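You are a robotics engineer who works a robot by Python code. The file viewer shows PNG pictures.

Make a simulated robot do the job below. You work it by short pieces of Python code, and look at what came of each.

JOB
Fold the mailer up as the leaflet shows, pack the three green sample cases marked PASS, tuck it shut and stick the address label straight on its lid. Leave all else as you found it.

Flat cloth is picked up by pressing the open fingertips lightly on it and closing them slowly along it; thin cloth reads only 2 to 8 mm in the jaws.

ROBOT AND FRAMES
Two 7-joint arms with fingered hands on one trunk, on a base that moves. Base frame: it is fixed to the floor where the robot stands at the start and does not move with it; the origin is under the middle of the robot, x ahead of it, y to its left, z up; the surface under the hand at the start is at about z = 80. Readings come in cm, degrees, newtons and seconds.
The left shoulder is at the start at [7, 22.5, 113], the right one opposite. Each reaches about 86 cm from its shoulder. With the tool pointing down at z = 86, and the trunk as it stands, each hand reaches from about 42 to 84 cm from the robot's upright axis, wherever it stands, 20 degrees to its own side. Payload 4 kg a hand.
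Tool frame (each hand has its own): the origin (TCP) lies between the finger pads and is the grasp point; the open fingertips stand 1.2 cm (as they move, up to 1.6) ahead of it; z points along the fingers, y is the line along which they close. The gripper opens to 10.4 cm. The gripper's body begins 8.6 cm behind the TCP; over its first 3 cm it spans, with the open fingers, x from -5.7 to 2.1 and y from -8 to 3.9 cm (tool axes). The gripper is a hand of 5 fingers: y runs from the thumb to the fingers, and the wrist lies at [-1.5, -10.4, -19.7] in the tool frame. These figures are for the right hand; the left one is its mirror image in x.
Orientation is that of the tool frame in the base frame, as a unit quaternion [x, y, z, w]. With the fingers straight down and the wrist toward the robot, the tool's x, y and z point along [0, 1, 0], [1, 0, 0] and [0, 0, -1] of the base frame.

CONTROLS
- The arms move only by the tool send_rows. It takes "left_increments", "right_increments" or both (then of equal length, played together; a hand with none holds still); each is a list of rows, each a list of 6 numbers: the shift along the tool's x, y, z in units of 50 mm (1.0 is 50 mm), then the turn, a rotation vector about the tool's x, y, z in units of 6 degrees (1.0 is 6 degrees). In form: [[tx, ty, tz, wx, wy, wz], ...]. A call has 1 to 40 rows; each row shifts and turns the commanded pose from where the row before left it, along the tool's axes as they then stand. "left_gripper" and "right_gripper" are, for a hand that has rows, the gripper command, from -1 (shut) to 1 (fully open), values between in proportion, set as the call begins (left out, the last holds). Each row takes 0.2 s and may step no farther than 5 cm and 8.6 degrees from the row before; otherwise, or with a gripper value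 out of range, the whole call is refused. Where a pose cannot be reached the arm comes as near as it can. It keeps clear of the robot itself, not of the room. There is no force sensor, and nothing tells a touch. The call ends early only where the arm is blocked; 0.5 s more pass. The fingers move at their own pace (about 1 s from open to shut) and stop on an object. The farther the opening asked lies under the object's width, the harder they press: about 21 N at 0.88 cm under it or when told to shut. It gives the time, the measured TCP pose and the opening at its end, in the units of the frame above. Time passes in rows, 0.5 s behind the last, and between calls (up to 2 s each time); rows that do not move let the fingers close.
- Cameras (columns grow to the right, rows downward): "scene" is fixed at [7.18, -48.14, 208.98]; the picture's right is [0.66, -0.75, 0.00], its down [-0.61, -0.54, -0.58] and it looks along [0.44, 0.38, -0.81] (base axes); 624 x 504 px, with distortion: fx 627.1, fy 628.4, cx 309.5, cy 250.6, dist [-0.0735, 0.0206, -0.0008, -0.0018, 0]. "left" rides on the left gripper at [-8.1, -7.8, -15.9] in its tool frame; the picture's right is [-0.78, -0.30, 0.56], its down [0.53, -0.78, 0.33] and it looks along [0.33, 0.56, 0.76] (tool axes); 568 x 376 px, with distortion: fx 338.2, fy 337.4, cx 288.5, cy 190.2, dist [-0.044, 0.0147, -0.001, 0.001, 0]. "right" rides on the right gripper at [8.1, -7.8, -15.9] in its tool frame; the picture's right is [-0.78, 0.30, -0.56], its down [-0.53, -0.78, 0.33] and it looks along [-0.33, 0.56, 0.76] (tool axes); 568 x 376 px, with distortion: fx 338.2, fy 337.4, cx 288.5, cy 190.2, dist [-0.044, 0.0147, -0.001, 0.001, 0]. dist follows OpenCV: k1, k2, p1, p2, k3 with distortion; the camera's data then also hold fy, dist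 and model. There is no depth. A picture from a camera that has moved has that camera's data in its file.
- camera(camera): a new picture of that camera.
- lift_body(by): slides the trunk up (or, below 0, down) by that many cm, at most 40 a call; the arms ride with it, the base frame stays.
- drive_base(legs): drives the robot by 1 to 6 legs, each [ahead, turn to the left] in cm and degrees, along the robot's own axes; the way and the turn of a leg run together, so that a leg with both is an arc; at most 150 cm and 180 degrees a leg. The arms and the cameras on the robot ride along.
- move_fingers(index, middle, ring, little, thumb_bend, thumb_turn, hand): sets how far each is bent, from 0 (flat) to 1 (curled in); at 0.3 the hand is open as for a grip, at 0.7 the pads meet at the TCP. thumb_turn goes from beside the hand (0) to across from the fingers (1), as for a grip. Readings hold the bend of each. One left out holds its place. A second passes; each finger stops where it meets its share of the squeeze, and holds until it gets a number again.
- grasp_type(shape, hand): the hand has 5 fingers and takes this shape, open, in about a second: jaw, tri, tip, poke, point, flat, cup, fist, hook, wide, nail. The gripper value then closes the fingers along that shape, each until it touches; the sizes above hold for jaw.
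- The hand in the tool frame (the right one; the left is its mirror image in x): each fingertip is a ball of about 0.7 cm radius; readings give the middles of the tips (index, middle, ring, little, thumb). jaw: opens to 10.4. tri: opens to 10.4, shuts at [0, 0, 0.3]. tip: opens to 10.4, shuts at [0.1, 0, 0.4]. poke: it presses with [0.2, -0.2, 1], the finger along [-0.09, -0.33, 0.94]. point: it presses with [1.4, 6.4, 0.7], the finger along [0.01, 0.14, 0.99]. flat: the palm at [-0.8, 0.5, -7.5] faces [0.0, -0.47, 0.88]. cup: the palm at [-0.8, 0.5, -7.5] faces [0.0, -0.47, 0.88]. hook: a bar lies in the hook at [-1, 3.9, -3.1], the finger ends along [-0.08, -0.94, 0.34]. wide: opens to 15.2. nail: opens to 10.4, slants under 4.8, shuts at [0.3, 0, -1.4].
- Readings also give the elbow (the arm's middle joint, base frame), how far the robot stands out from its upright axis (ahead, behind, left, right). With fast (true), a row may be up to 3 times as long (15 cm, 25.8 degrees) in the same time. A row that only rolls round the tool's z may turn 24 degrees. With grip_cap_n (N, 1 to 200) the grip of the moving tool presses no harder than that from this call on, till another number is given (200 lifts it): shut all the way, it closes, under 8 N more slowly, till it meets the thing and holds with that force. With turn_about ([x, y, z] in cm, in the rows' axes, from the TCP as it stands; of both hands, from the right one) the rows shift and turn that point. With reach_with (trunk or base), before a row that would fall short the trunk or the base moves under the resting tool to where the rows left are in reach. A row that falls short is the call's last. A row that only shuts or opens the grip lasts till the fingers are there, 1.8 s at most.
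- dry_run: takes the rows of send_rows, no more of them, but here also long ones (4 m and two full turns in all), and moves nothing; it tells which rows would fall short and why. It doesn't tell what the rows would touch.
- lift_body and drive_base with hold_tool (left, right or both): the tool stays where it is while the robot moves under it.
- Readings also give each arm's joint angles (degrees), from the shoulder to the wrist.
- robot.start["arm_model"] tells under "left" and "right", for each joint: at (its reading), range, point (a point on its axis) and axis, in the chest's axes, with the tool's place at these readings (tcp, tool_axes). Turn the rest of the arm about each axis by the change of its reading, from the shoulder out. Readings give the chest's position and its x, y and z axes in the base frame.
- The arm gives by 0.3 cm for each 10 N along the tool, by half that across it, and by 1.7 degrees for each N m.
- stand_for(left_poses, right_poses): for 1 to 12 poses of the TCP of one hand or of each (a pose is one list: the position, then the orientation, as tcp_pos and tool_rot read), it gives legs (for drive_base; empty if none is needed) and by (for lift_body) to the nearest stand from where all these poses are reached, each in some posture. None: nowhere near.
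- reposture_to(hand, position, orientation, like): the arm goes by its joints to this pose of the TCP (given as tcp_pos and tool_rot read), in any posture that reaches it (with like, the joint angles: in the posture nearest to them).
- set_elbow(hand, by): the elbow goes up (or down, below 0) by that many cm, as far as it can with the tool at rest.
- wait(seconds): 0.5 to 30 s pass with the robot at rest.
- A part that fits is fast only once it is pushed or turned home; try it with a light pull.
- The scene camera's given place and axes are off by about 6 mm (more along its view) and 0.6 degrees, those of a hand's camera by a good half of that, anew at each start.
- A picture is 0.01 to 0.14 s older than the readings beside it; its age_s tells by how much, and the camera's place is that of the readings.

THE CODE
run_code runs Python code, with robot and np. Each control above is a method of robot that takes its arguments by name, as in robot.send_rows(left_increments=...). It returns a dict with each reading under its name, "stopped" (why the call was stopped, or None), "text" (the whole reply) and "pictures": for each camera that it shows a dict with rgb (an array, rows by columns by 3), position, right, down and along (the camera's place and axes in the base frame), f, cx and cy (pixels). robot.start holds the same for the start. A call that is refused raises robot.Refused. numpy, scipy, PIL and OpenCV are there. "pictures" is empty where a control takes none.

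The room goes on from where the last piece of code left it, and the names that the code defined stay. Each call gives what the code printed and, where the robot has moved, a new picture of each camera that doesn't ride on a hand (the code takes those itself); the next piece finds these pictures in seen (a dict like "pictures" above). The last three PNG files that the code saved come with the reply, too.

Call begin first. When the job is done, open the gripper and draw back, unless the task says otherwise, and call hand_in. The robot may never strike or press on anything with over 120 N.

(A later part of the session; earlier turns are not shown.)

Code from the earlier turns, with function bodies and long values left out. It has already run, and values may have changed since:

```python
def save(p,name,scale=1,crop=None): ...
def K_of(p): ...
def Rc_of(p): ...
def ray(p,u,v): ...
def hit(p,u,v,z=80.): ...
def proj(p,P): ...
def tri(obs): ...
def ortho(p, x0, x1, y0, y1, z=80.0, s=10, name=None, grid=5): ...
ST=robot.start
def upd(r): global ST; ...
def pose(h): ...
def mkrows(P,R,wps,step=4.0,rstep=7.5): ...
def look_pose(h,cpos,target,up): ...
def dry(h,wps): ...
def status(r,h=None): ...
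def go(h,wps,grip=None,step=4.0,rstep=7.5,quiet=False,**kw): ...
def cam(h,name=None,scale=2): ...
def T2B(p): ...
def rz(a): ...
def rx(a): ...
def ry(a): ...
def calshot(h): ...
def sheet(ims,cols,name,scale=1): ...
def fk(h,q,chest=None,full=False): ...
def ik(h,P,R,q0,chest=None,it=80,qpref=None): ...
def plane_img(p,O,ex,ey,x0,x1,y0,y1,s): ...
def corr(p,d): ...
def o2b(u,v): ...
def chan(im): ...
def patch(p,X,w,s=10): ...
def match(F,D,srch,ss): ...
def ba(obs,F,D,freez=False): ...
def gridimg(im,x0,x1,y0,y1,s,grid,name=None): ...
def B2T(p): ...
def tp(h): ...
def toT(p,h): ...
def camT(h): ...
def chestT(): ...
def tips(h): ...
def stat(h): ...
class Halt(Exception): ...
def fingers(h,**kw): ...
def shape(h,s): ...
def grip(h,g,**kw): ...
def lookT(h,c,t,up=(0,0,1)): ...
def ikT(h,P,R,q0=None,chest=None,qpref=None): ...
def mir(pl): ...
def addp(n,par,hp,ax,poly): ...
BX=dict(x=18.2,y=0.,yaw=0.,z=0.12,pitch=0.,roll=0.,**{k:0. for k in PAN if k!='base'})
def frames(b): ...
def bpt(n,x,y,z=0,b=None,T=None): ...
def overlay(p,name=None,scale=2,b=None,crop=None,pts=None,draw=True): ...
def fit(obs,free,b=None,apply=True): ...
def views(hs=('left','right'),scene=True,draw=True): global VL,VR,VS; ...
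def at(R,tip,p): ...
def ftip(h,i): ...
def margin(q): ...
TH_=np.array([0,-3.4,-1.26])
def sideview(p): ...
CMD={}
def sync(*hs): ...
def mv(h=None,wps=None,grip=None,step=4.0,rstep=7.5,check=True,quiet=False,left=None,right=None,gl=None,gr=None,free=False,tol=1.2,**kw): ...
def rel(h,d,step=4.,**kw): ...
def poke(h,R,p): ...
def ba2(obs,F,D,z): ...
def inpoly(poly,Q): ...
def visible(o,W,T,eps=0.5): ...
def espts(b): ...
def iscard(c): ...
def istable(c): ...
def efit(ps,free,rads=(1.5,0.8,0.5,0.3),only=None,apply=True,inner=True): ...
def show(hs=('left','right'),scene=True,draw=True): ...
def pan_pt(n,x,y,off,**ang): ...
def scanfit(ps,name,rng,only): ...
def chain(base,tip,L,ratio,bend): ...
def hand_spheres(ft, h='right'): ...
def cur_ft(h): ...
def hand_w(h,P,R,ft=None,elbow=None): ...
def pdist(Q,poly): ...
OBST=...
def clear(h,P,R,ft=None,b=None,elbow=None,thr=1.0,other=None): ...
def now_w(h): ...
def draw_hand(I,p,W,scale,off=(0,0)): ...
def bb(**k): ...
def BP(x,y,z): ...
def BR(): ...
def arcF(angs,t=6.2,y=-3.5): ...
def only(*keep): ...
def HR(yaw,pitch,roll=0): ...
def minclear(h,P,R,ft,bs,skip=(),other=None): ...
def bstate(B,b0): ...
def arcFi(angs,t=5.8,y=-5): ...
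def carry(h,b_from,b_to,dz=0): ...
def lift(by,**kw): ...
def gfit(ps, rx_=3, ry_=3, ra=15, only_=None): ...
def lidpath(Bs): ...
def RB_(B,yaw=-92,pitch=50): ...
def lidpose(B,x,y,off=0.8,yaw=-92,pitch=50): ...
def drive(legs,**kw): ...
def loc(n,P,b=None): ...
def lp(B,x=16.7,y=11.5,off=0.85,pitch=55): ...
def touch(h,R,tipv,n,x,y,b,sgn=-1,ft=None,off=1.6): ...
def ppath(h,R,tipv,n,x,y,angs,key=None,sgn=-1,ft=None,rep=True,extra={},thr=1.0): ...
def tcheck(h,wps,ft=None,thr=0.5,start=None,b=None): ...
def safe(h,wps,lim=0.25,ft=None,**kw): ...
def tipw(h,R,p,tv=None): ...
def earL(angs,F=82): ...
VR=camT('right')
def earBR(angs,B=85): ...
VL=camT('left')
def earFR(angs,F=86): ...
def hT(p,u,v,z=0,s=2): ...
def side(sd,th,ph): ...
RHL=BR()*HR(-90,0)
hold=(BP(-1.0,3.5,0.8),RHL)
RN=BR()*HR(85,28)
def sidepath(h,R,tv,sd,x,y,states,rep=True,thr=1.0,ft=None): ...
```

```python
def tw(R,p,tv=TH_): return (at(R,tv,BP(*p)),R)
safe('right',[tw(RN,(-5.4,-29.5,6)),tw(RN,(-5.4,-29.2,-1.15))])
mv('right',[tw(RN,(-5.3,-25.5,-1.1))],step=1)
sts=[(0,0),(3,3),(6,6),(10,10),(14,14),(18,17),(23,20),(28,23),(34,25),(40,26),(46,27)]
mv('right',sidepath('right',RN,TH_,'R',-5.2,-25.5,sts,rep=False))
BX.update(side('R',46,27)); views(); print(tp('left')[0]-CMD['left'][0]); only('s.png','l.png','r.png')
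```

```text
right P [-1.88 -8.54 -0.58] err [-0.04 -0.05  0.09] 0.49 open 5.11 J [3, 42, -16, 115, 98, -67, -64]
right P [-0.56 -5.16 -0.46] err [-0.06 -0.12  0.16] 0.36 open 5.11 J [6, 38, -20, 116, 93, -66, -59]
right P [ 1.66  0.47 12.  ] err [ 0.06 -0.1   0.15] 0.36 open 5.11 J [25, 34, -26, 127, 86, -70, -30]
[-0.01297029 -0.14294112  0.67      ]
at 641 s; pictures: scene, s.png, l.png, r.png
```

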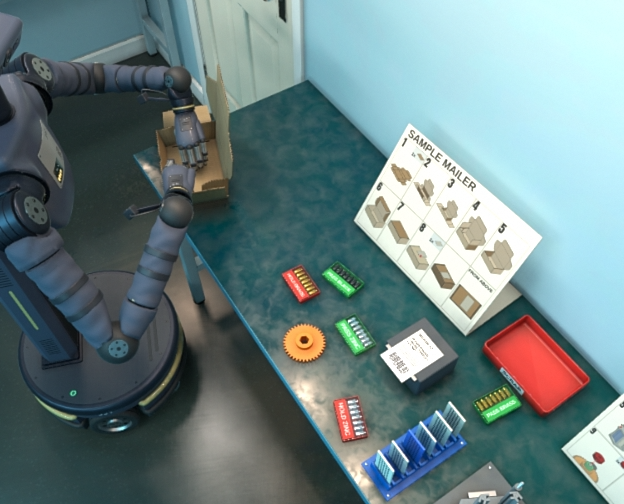

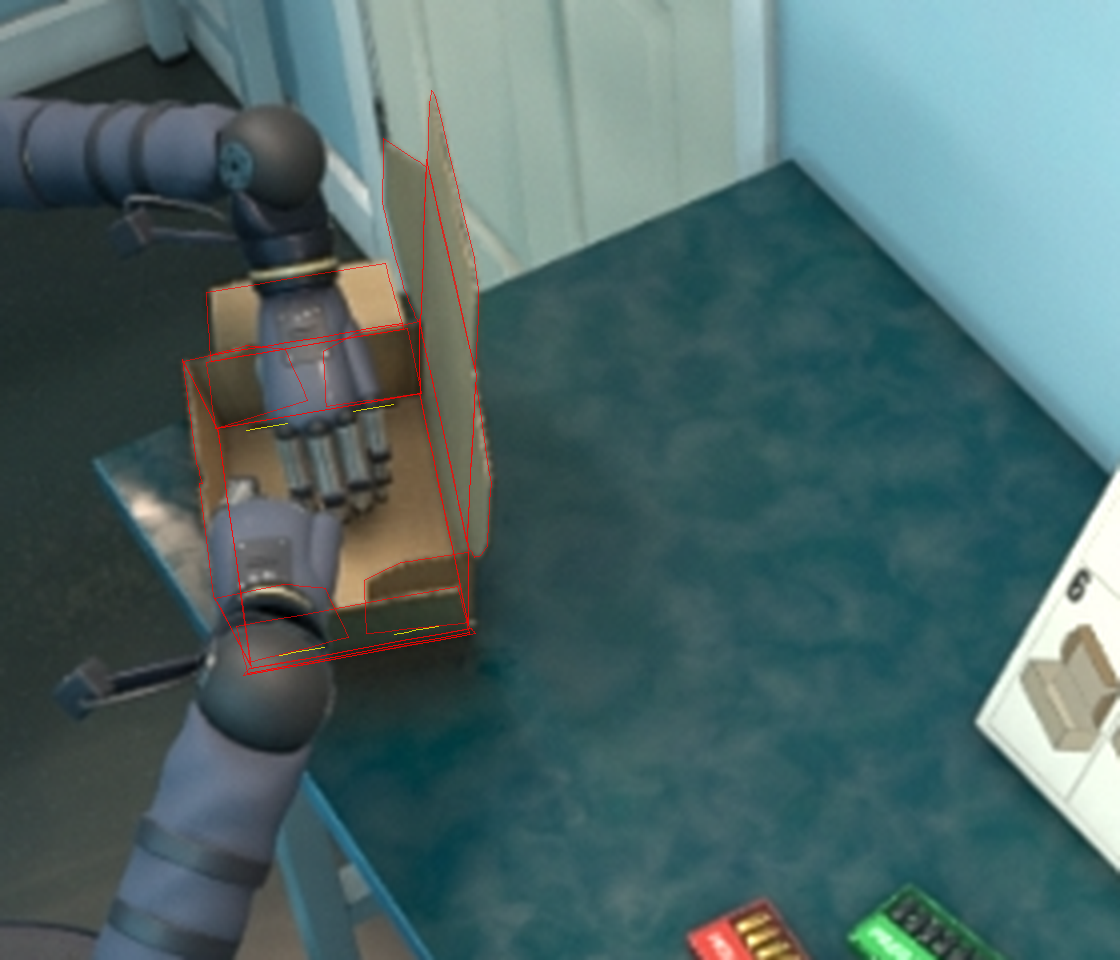

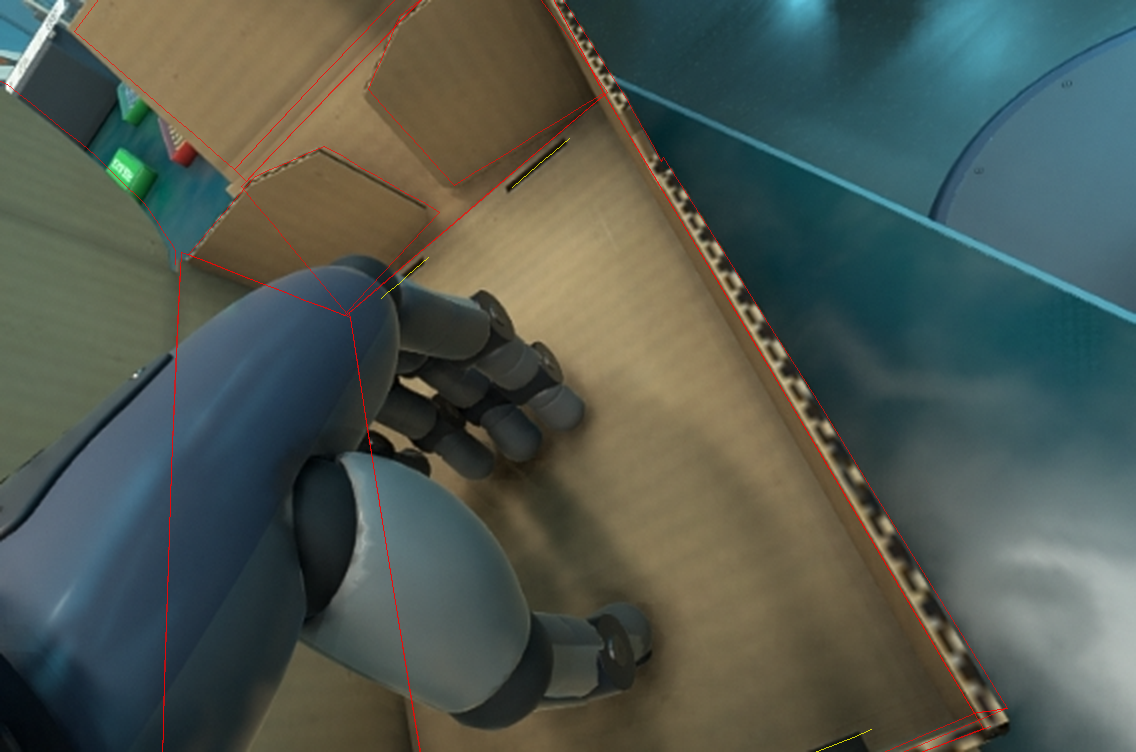

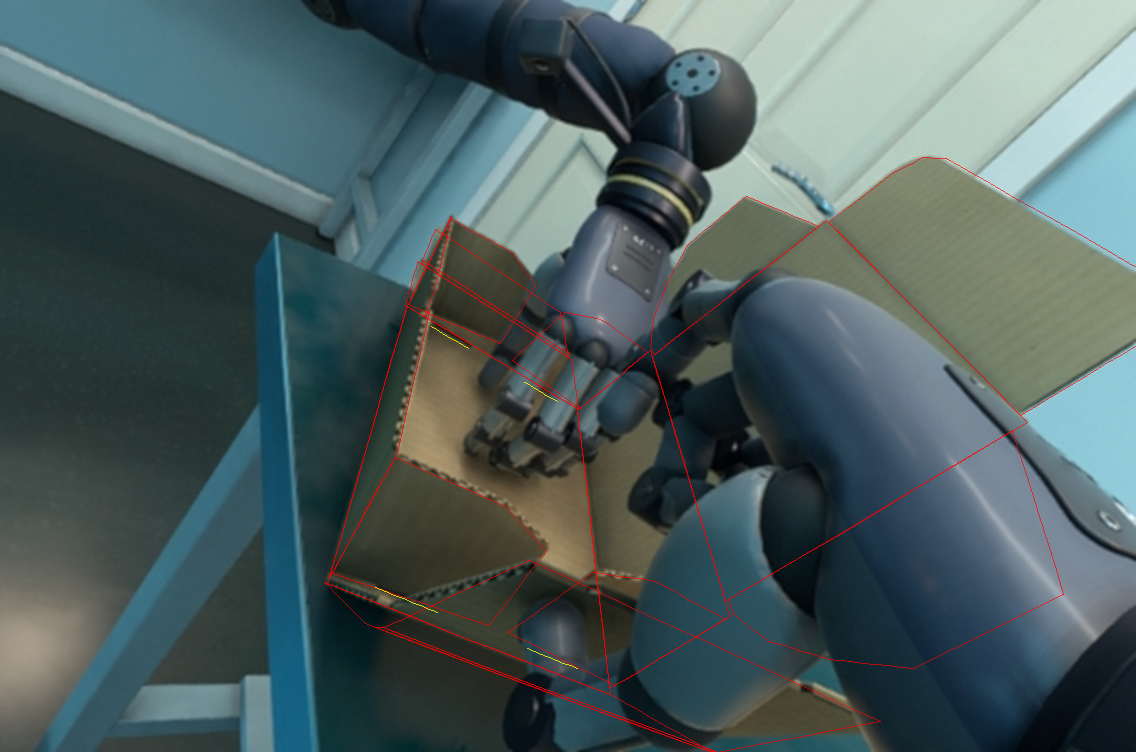

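```python
sts=[(52,28),(58,30),(64,32),(70,34),(76,36),(82,38),(87,41),(90,46),(90,53),(90,60)]
mv('right',sidepath('right',RN,TH_,'R',-5.2,-25.5,sts,rep=False))
BX.update(side('R',90,60)); views(); print(tp('left')[0]-CMD['left'][0]); only('s.png','l.png','r.png')
```

```text
right P [ 5.96 12.59 12.24] err [-0.   -0.22  0.08] 0.36 open 5.1 J [34, 15, -43, 121, 66, -68, -18]
[-0.06445688 -0.21942074  0.66      ]
at 644 s; pictures: scene, s.png, l.png, r.png
```

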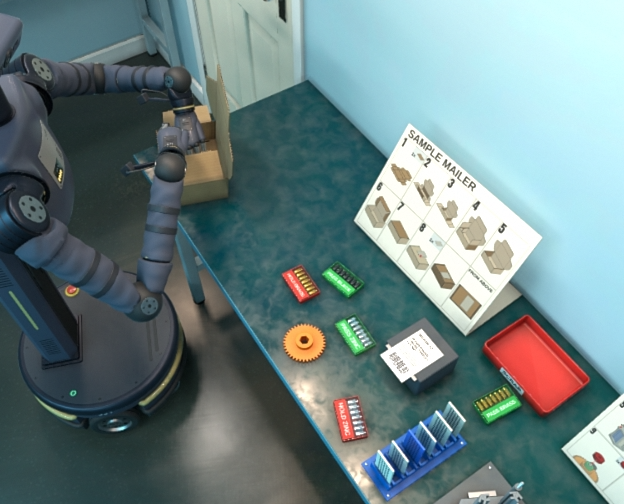

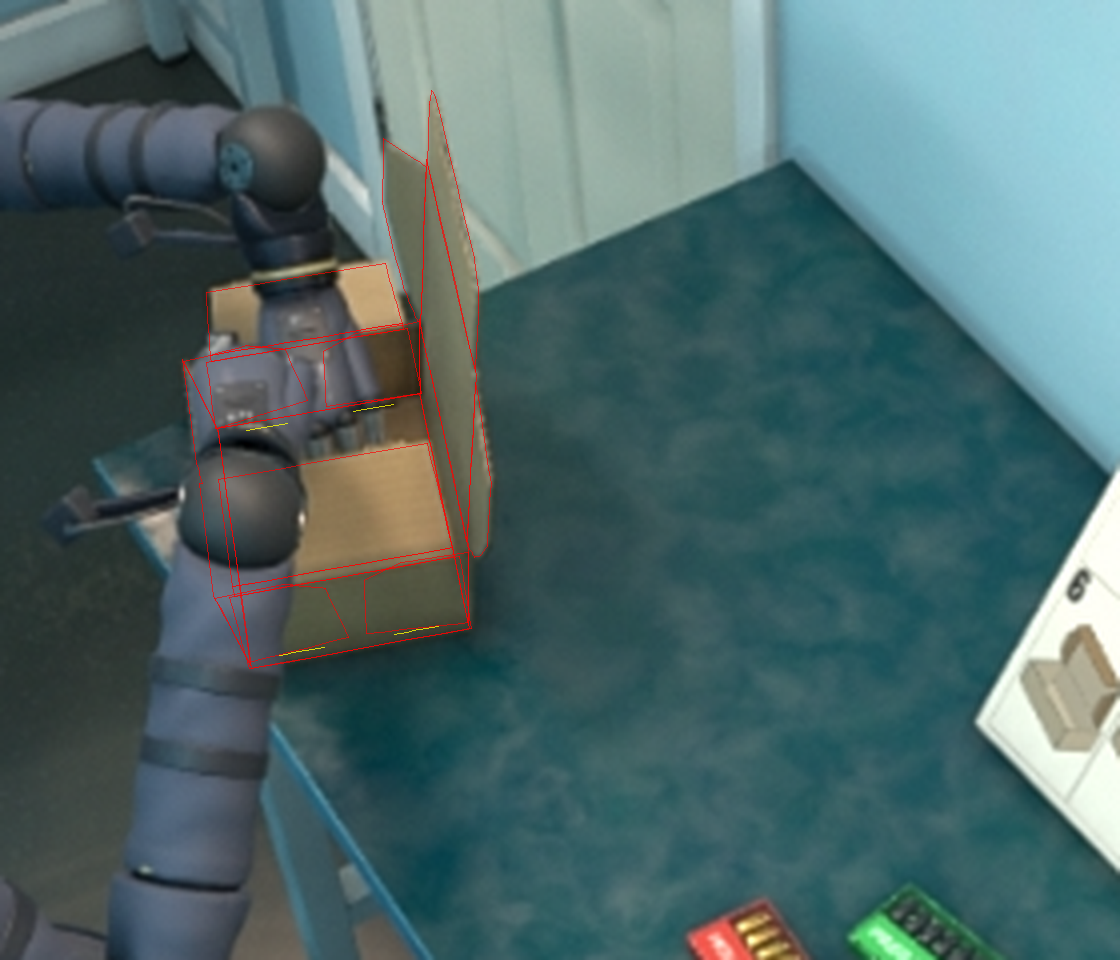

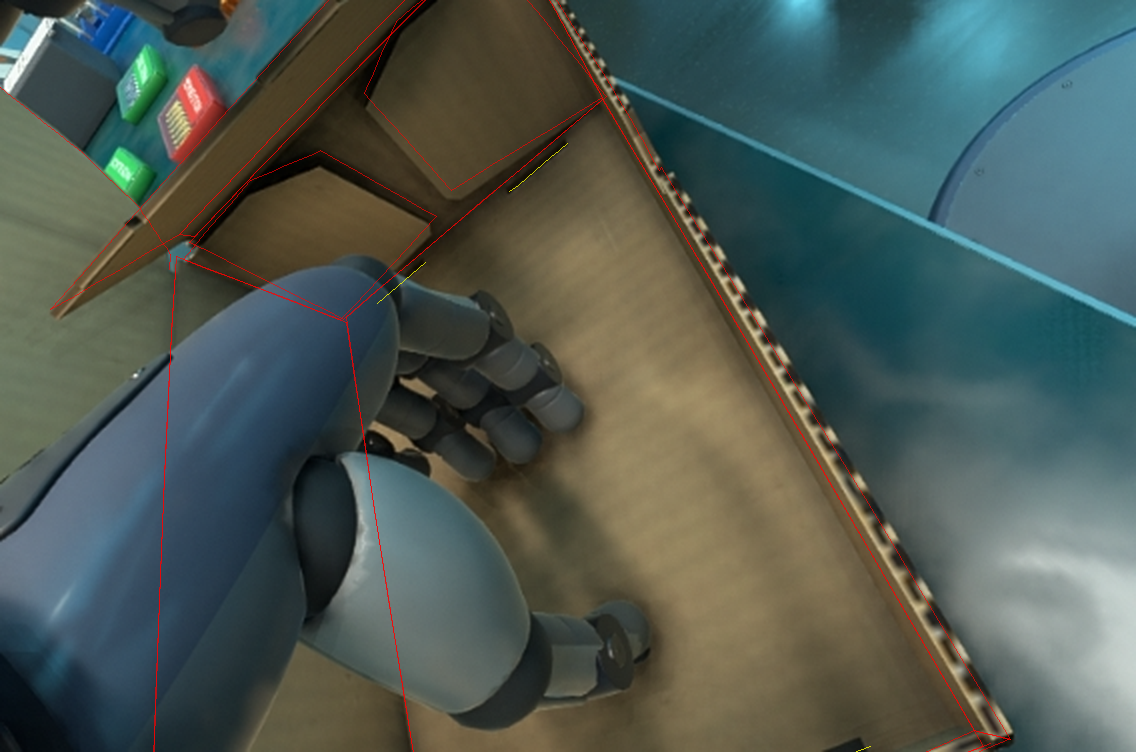

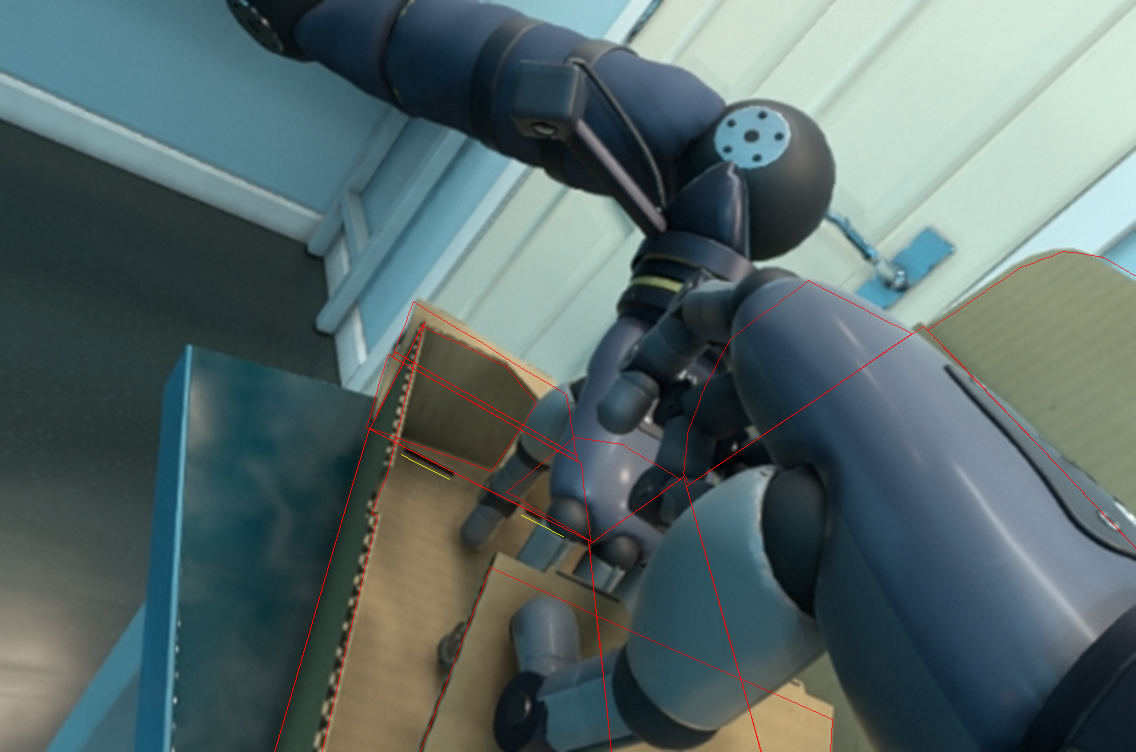

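```python
mv('right',sidepath('right',RN,TH_,'R',-5.2,-25.5,[(89,60)],rep=False)); upd(robot.wait(seconds=15))
mv('right',sidepath('right',RN,TH_,'R',-5.2,-25.5,[(87,50),(83,42),(78,35),(72,28),(66,22),(60,16)],rep=False))
BX.update(side('R',70,28)); rel('right',BR().apply([2,-5,4]),free=True)
shape('right','jaw'); grip('right',0.35); upd(robot.wait(seconds=2)); print(ST['right_fingertips'],ST['right_opening'])
views(); only('s.png','l.png','r.png')
```

```text
right P [ 6.05 12.54 12.23] err [ 0.17 -0.05 -0.06] 0.49 open 5.09 J [34, 16, -42, 121, 66, -68, -18]
right P [ 2.43  2.2  12.98] err [ 0.23 -0.06 -0.11] 0.19 open 5.14 J [28, 31, -28, 127, 83, -70, -26]
right P [ 2.49 -3.34 16.9 ] err [ 0.09 -0.21 -0.19] 0.18 open 5.14 J [32, 36, -21, 125, 94, -74, -28]
[[0.59, 4.21, 0.35], [-1.07, 4.33, 0.38], [-2.75, 4.24, 0.02], [-4.27, 4.39, -1.32], [0.07, -4.35, 0.32]] 7.19
at 667 s; pictures: scene, s.png, l.png, r.png
```

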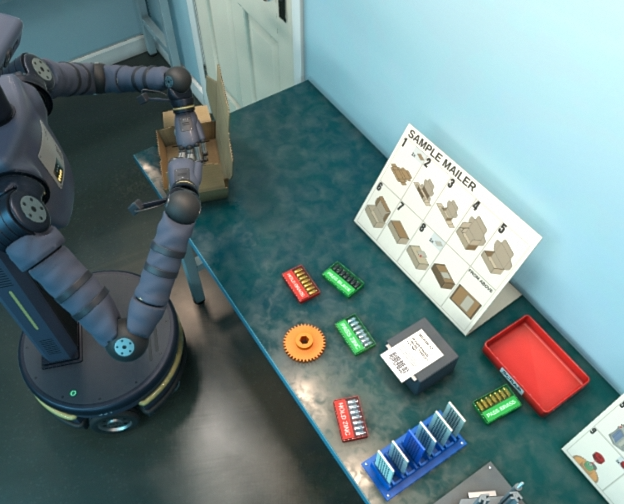

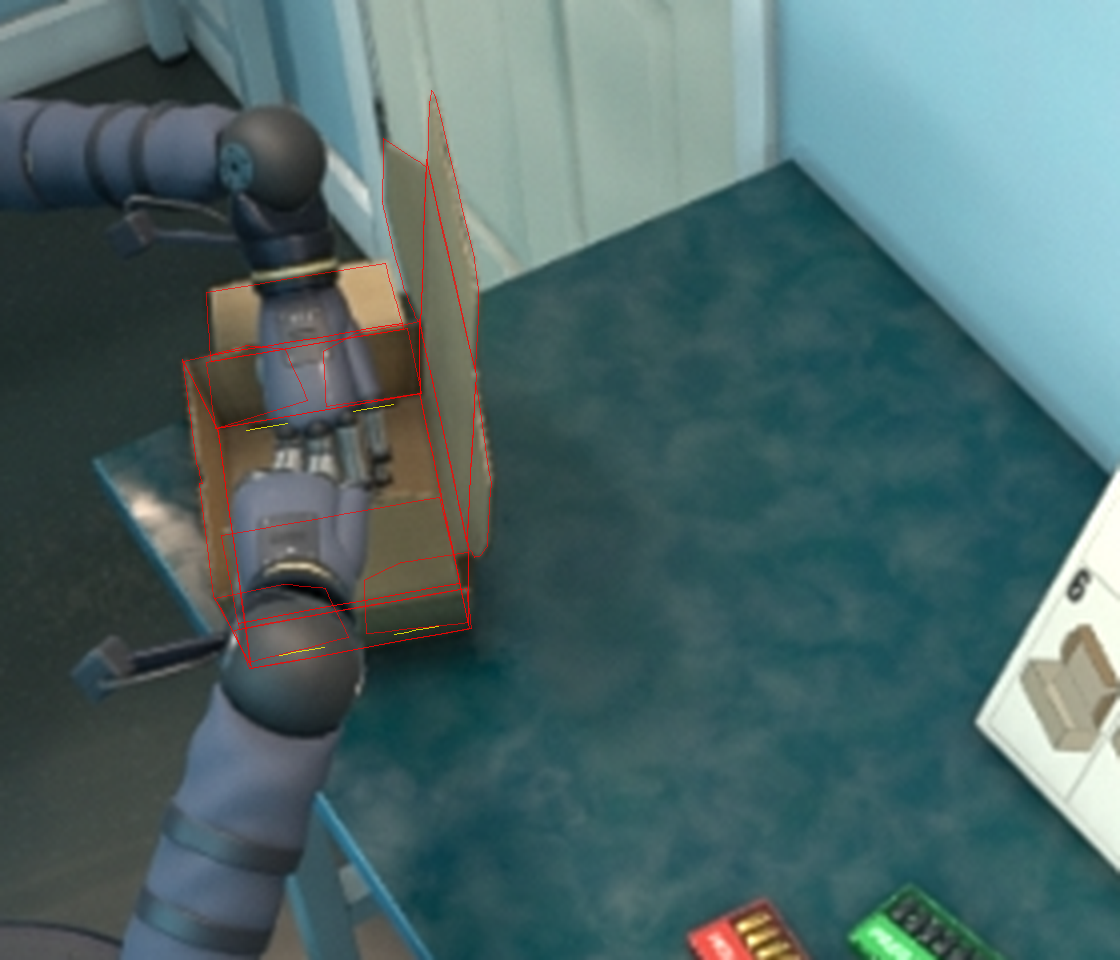

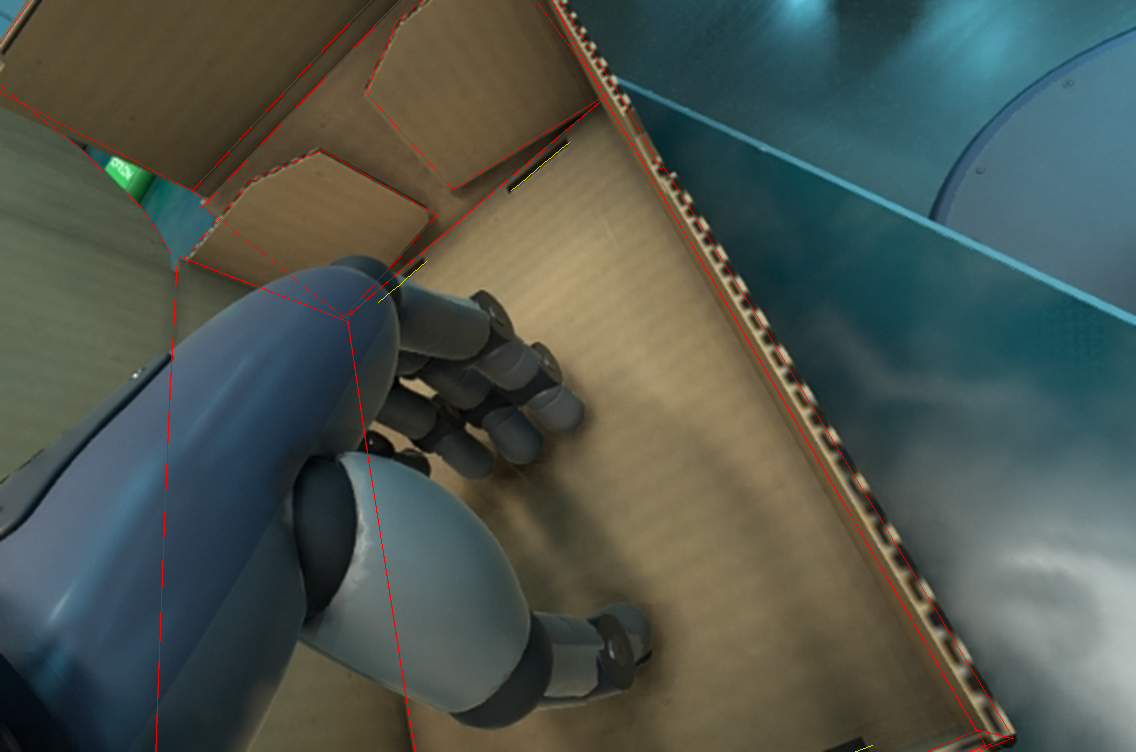

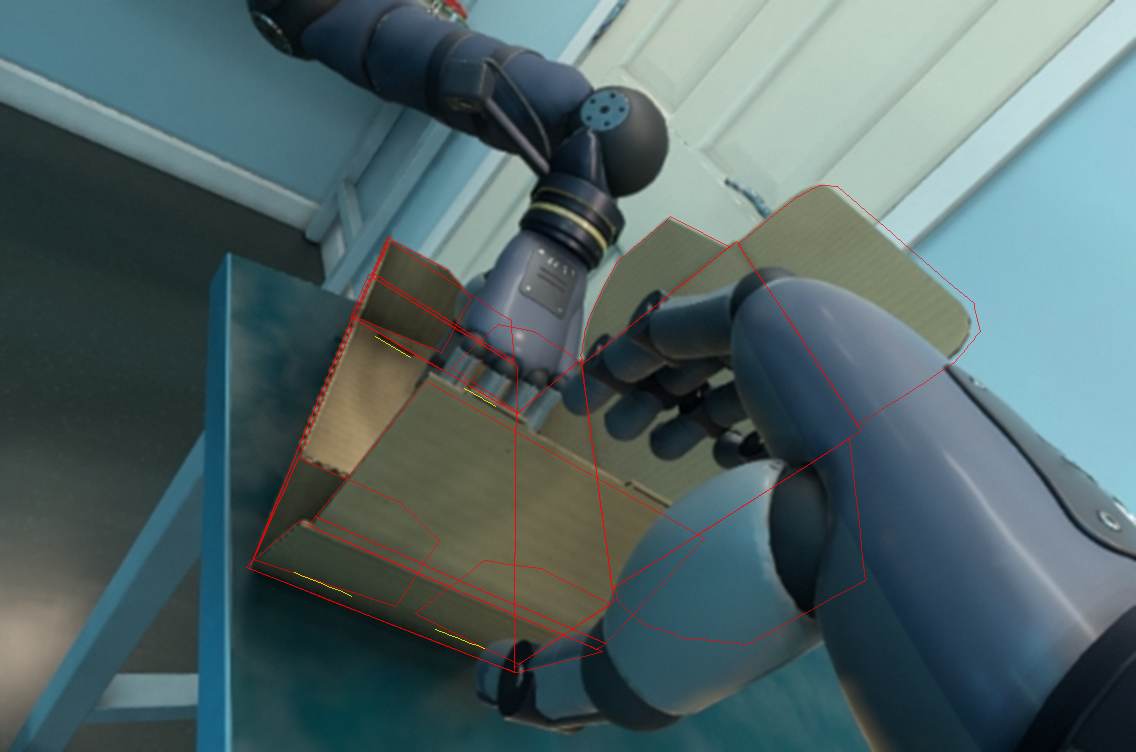

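```python
def jawft(g):
    y=0.75+2.6*(g+1); zl=np.interp(g,[-1,0,0.35,1],[-1.2,-1.2,-1.35,-1.9])
    return np.array([[0.6,y,0.35],[-1.1,y,0.38],[-2.75,y,0],[-4.28,y,zl],[0,-y,0.3]])
def rollpose(h,sd,th,ph,g,pitch,d=5.4):
    sg=1 if sd=='L' else -1; R=BR()*HR(-sg*90,pitch); ft=jawft(g); tv=ft[1].copy(); tv[0]=0
    b=bb(**side(sd,th,ph)); P,off=touch(h,R,tv,'i'+sd,-1.2,sg*(19.5+d),b,-1,ft,off=1.0)
    return P,R,b,ft
def rollrep(h,sd,L):
    q=None; oth=now_w('left' if h=='right' else 'right')
    for th,ph,g,pitch in L:
        P,R,b,ft=rollpose(h,sd,th,ph,g,pitch); q,e1,e2=ikT(h,P,R,q); t=loc('o'+sd,P+R.apply(ft[4]),b)
        print((th,ph,round(g,2),round(pitch)),round(margin(q)),'thumb h %.1f gap %.2f'%(abs(t[1])-11.6,-t[2]-0.82),clear(h,P,R,ft,b,thr=0.6,other=oth))
def gfor(h,sd,ph,pitch,gap=0.0):
    g=0.
    for i in range(4):
        P,R,b,ft=rollpose(h,sd,90,ph,g,pitch); t=loc('o'+sd,P+R.apply(ft[4]),b); g-=(-t[2]-0.82-gap)/5.2/np.cos(np.radians(pitch))
    return g
LA=[(62,22,.35,25),(70,28,.35,25),(78,35,.35,25),(85,42,.35,25),(89,50,.35,24),(90,60,.35,23),(90,70,.35,22),(90,80,.35,21),(90,90,.35,20),(90,100,.35,19)]
def pit(ph): return float(np.interp(ph,[100,175],[19,0]))
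LB=[(90,ph,gfor('right','R',ph,pit(ph)),pit(ph)) for ph in (100,110,120,130,138,146,153,160,166,172,176,180)]
rollrep('right','R',LA[::2]+LA[-1:]+LB)
w=[rollpose('right','R',*x)[:2] for x in LA]
safe('right',[(w[0][0]+BR().apply([0,-1.5,1]),w[0][1]),w[0]])
mv('right',w[1:],step=1.2); BX.update(side('R',90,100)); views(); print(tp('left')[0]-CMD['left'][0],ST['right_fingertips']); only('s.png','l.png','r.png')
```

```text
(62, 22, 0.35, 25) 28 thumb h 13.9 gap 6.82 {'mid/iR': 0.0, 'midT/iR': 0.02, 'rng/iR': 0.46, 'rngT/iR': 0.48, 'idx/iR': 0.59, 'idxT/iR': 0.6}
(78, 35, 0.35, 25) 27 thumb h 10.9 gap 4.86 {'midT/iR': 0.0, 'idxT/iR': 0.02, 'mid/iR': 0.26, 'rngT/iR': 0.28}
(89, 50, 0.35, 24) 28 thumb h 8.7 gap 3.16 {'midT/iR': 0.0, 'idxT/iR': 0.03, 'rngT/iR': 0.37}
(90, 70, 0.35, 22) 30 thumb h 7.3 gap 1.94 {'midT/iR': 0.0, 'idxT/iR': 0.03, 'rngT/iR': 0.38}
(90, 90, 0.35, 20) 31 thumb h 5.7 gap 1.35 {'midT/iR': 0.0, 'idxT/iR': 0.03, 'rngT/iR': 0.36}
(90, 100, 0.35, 19) 31 thumb h 4.8 gap 1.31 {'midT/iR': 0.0, 'idxT/iR': 0.03, 'rngT/iR': 0.33}
(90, 100, np.float64(0.08), 19) 32 thumb h 5.3 gap -0.00 {'thbT/eFR': -0.02, 'thbT/oR': 0.0, 'midT/iR': 0.0, 'idxT/iR': 0.03, 'rngT/iR': 0.33}
(90, 110, np.float64(0.05), 16) 32 thumb h 4.6 gap -0.00 {'thbT/eFR': -0.01, 'thbT/oR': -0.0, 'midT/iR': 0.0, 'idxT/iR': 0.03, 'rngT/iR': 0.31}
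(90, 120, np.float64(-0.01), 14) 32 thumb h 4.0 gap -0.00 {'thbT/eFR': -0.01, 'thbT/oR': 0.0, 'midT/iR': 0.0, 'idxT/iR': 0.02, 'rngT/iR': 0.28}
(90, 130, np.float64(-0.1), 11) 33 thumb h 3.5 gap -0.00 {'thbT/eFR': -0.01, 'thbT/oR': -0.0, 'midT/iR': 0.0, 'idxT/iR': 0.02, 'rngT/iR': 0.24}
(90, 138, np.float64(-0.19), 9) 33 thumb h 3.2 gap 0.00 {'thbT/eFR': -0.0, 'thbT/oR': -0.0, 'midT/iR': 0.0, 'idxT/iR': 0.02, 'rngT/iR': 0.21}
(90, 146, np.float64(-0.3), 7) 33 thumb h 2.8 gap 0.00 {'thbT/eFR': -0.0, 'thbT/oR': -0.0, 'midT/iR': 0.0, 'idxT/iR': 0.02, 'rngT/iR': 0.17}
(90, 153, np.float64(-0.4), 6) 34 thumb h 2.6 gap 0.00 {'thbT/eFR': -0.0, 'thbT/oR': 0.0, 'midT/iR': 0.0, 'idxT/iR': 0.01, 'rngT/iR': 0.14, 'litT/iR': 0.58}
(90, 160, np.float64(-0.51), 4) 34 thumb h 2.4 gap 0.00 {'thbT/eFR': 0.0, 'thbT/oR': -0.0, 'midT/iR': 0.0, 'idxT/iR': 0.01, 'rngT/iR': 0.11, 'litT/iR': 0.44}
(90, 166, np.float64(-0.61), 2) 34 thumb h 2.2 gap -0.00 {'thbT/eFR': 0.0, 'thbT/oR': -0.0, 'midT/iR': 0.0, 'idxT/iR': 0.01, 'rngT/iR': 0.08, 'litT/iR': 0.32}
(90, 172, np.float64(-0.71), 1) 34 thumb h 2.1 gap 0.00 {'thbT/eFR': 0.0, 'thbT/oR': -0.0, 'midT/iR': 0.0, 'idxT/iR': 0.01, 'rngT/iR': 0.05, 'litT/iR': 0.2}
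(90, 176, np.float64(-0.78), 0) 34 thumb h 2.0 gap -0.00 {'thbT/eFR': 0.0, 'thbT/oR': -0.0, 'idxT/iR': 0.0, 'midT/iR': 0.0, 'rngT/iR': 0.03, 'litT/iR': 0.11}
(90, 180, np.float64(-0.85), 0) 34 thumb h 1.9 gap 0.00 {'thbT/eFR': 0.0, 'thbT/oR': 0.0, 'midT/iR': 0.0, 'rngT/iR': 0.0, 'litT/iR': 0.0, 'idxT/iR': 0.0, 'litT/eBR': 0.38, 'rngT/eBR': 0.38, 'lit/iR': 0.5}
right P [ 3.37 -5.44 10.89] err [ 0.05  0.15 -0.  ] 0.42 open 7.19 J [28, 36, -23, 116, 96, -77, -43]
right P [7.14 5.1  6.56] err [ 0.01 -0.02 -0.03] 0.45 open 7.31 J [34, 22, -40, 112, 76, -73, -33]
[ 0.04055082 -0.14889852  0.68      ] [[0.59, 4.21, 0.35], [-1.14, 4.4, 0.39], [-2.75, 4.24, 0.02], [-4.27, 4.39, -1.32], [0.07, -4.35, 0.32]]
at 672 s; pictures: scene, s.png, l.png, r.png
```

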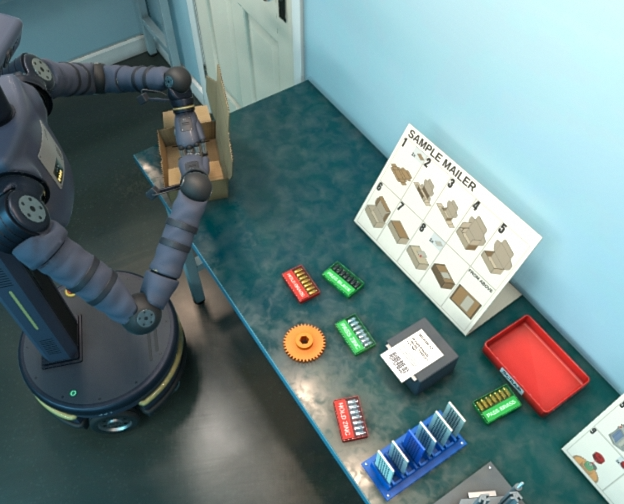

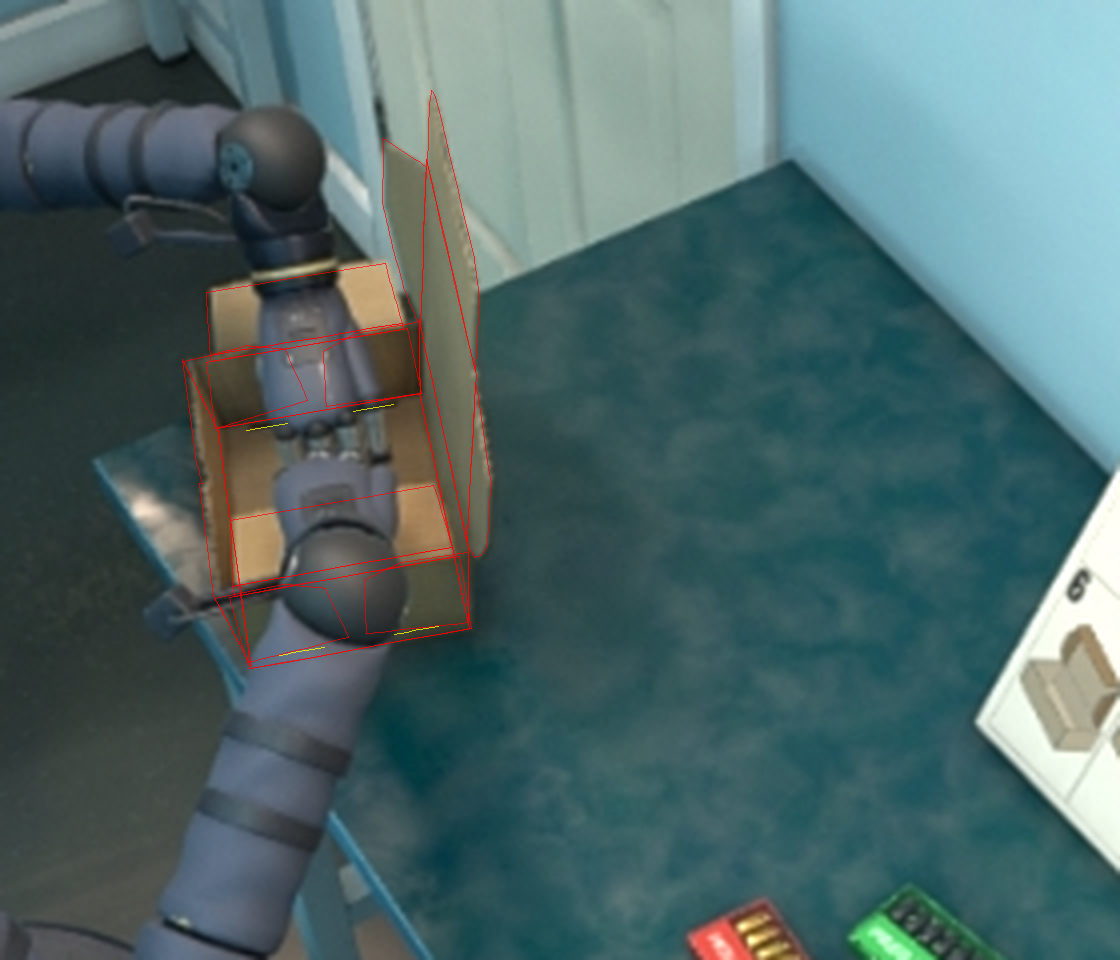

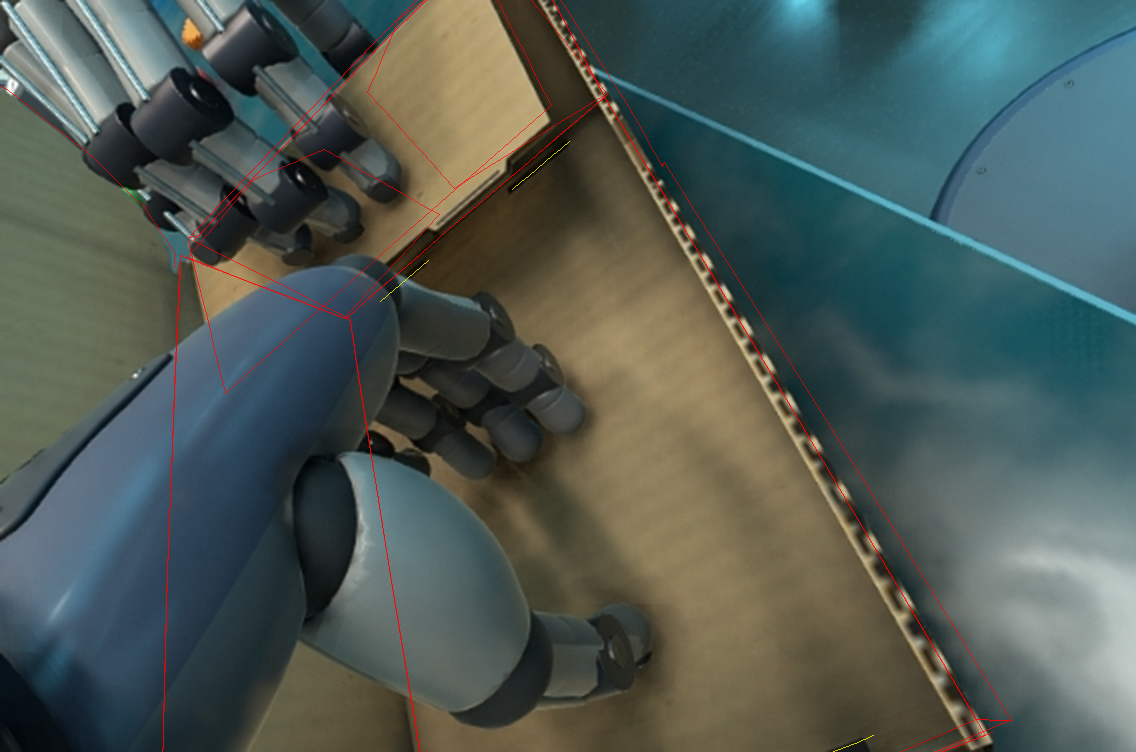

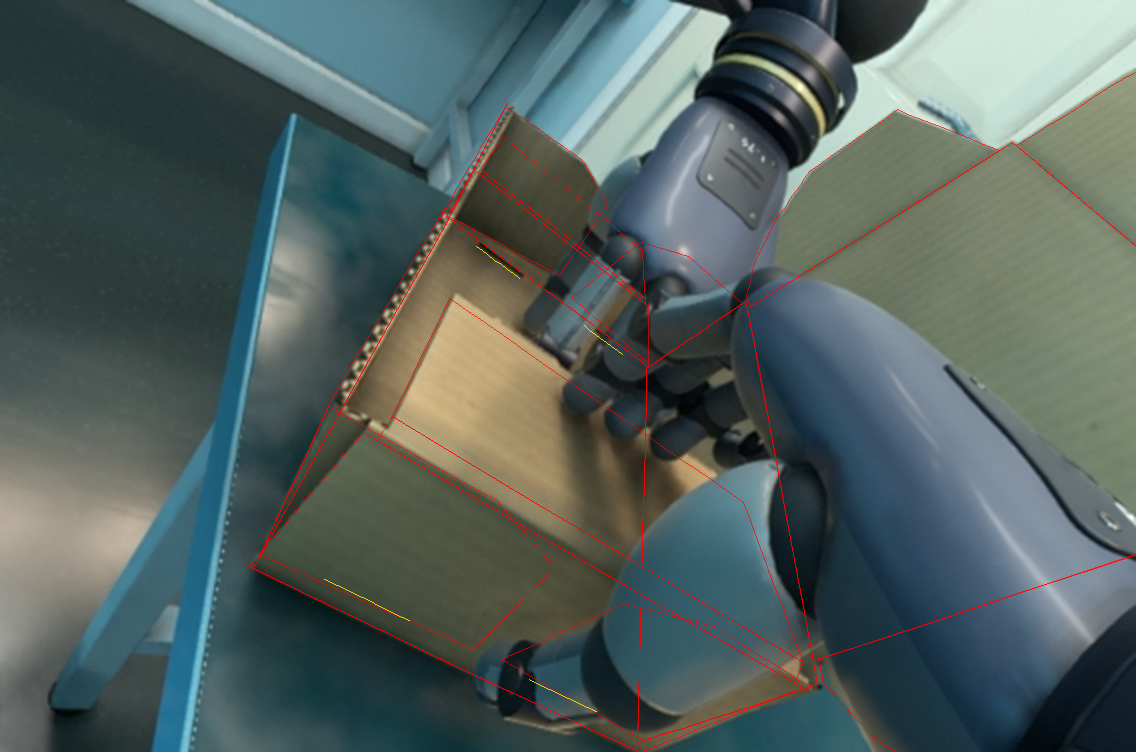

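```python
def rollrun(h,sd,L):
    o='left' if h=='right' else 'right'
    for x in L:
        P,R,b,ft=rollpose(h,sd,*x); mv(h,[(P,R,4,3)],grip=float(x[2]),quiet=True)
        f=cur_ft(h); print(x[1],'err',BR().inv().apply(tp(h)[0]-CMD[h][0]).round(2),'tips y',f[:,1],'want %.2f'%ft[1,1],'hold',(tp(o)[0]-CMD[o][0]).round(2))
        BX.update(side(sd,x[0],x[1]))
rollrun('right','R',LB[:8]); views(); only('s.png','l.png','r.png')
```

```text
100 err [-0.02 -0.22 -0.1 ] tips y [ 3.31  3.44  3.62  3.69 -3.28] want 3.57 hold [ 0.05 -0.14  0.67]
110 err [ 0.12 -0.02  0.1 ] tips y [ 3.39  3.42  3.56  3.7  -3.59] want 3.48 hold [ 0.05 -0.12  0.71]
120 err [-0.07  0.02  0.09] tips y [ 3.17  3.29  2.78  2.98 -3.2 ] want 3.32 hold [ 0.04 -0.14  0.64]
130 err [-0.02 -0.09  0.22] tips y [ 3.07  3.02  2.71  2.74 -3.01] want 3.08 hold [ 0.05 -0.11  0.65]
138 err [0.03 0.01 0.18] tips y [ 2.7   2.72  2.58  2.41 -2.65] want 2.85 hold [ 0.02 -0.09  0.67]
146 err [ 0.06 -0.02  0.15] tips y [ 2.38  2.5   2.37  2.25 -2.38] want 2.58 hold [ 0.01 -0.15  0.8 ]
153 err [ 0.09 -0.17  0.06] tips y [ 2.11  2.16  2.21  1.98 -2.28] want 2.32 hold [ 0.   -0.16  0.83]
160 err [ 0.02 -0.08 -0.02] tips y [ 1.67  1.88  1.94  1.92 -1.79] want 2.03 hold [-0.19 -0.2   0.75]
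at 682 s; pictures: scene, s.png, l.png, r.png
```

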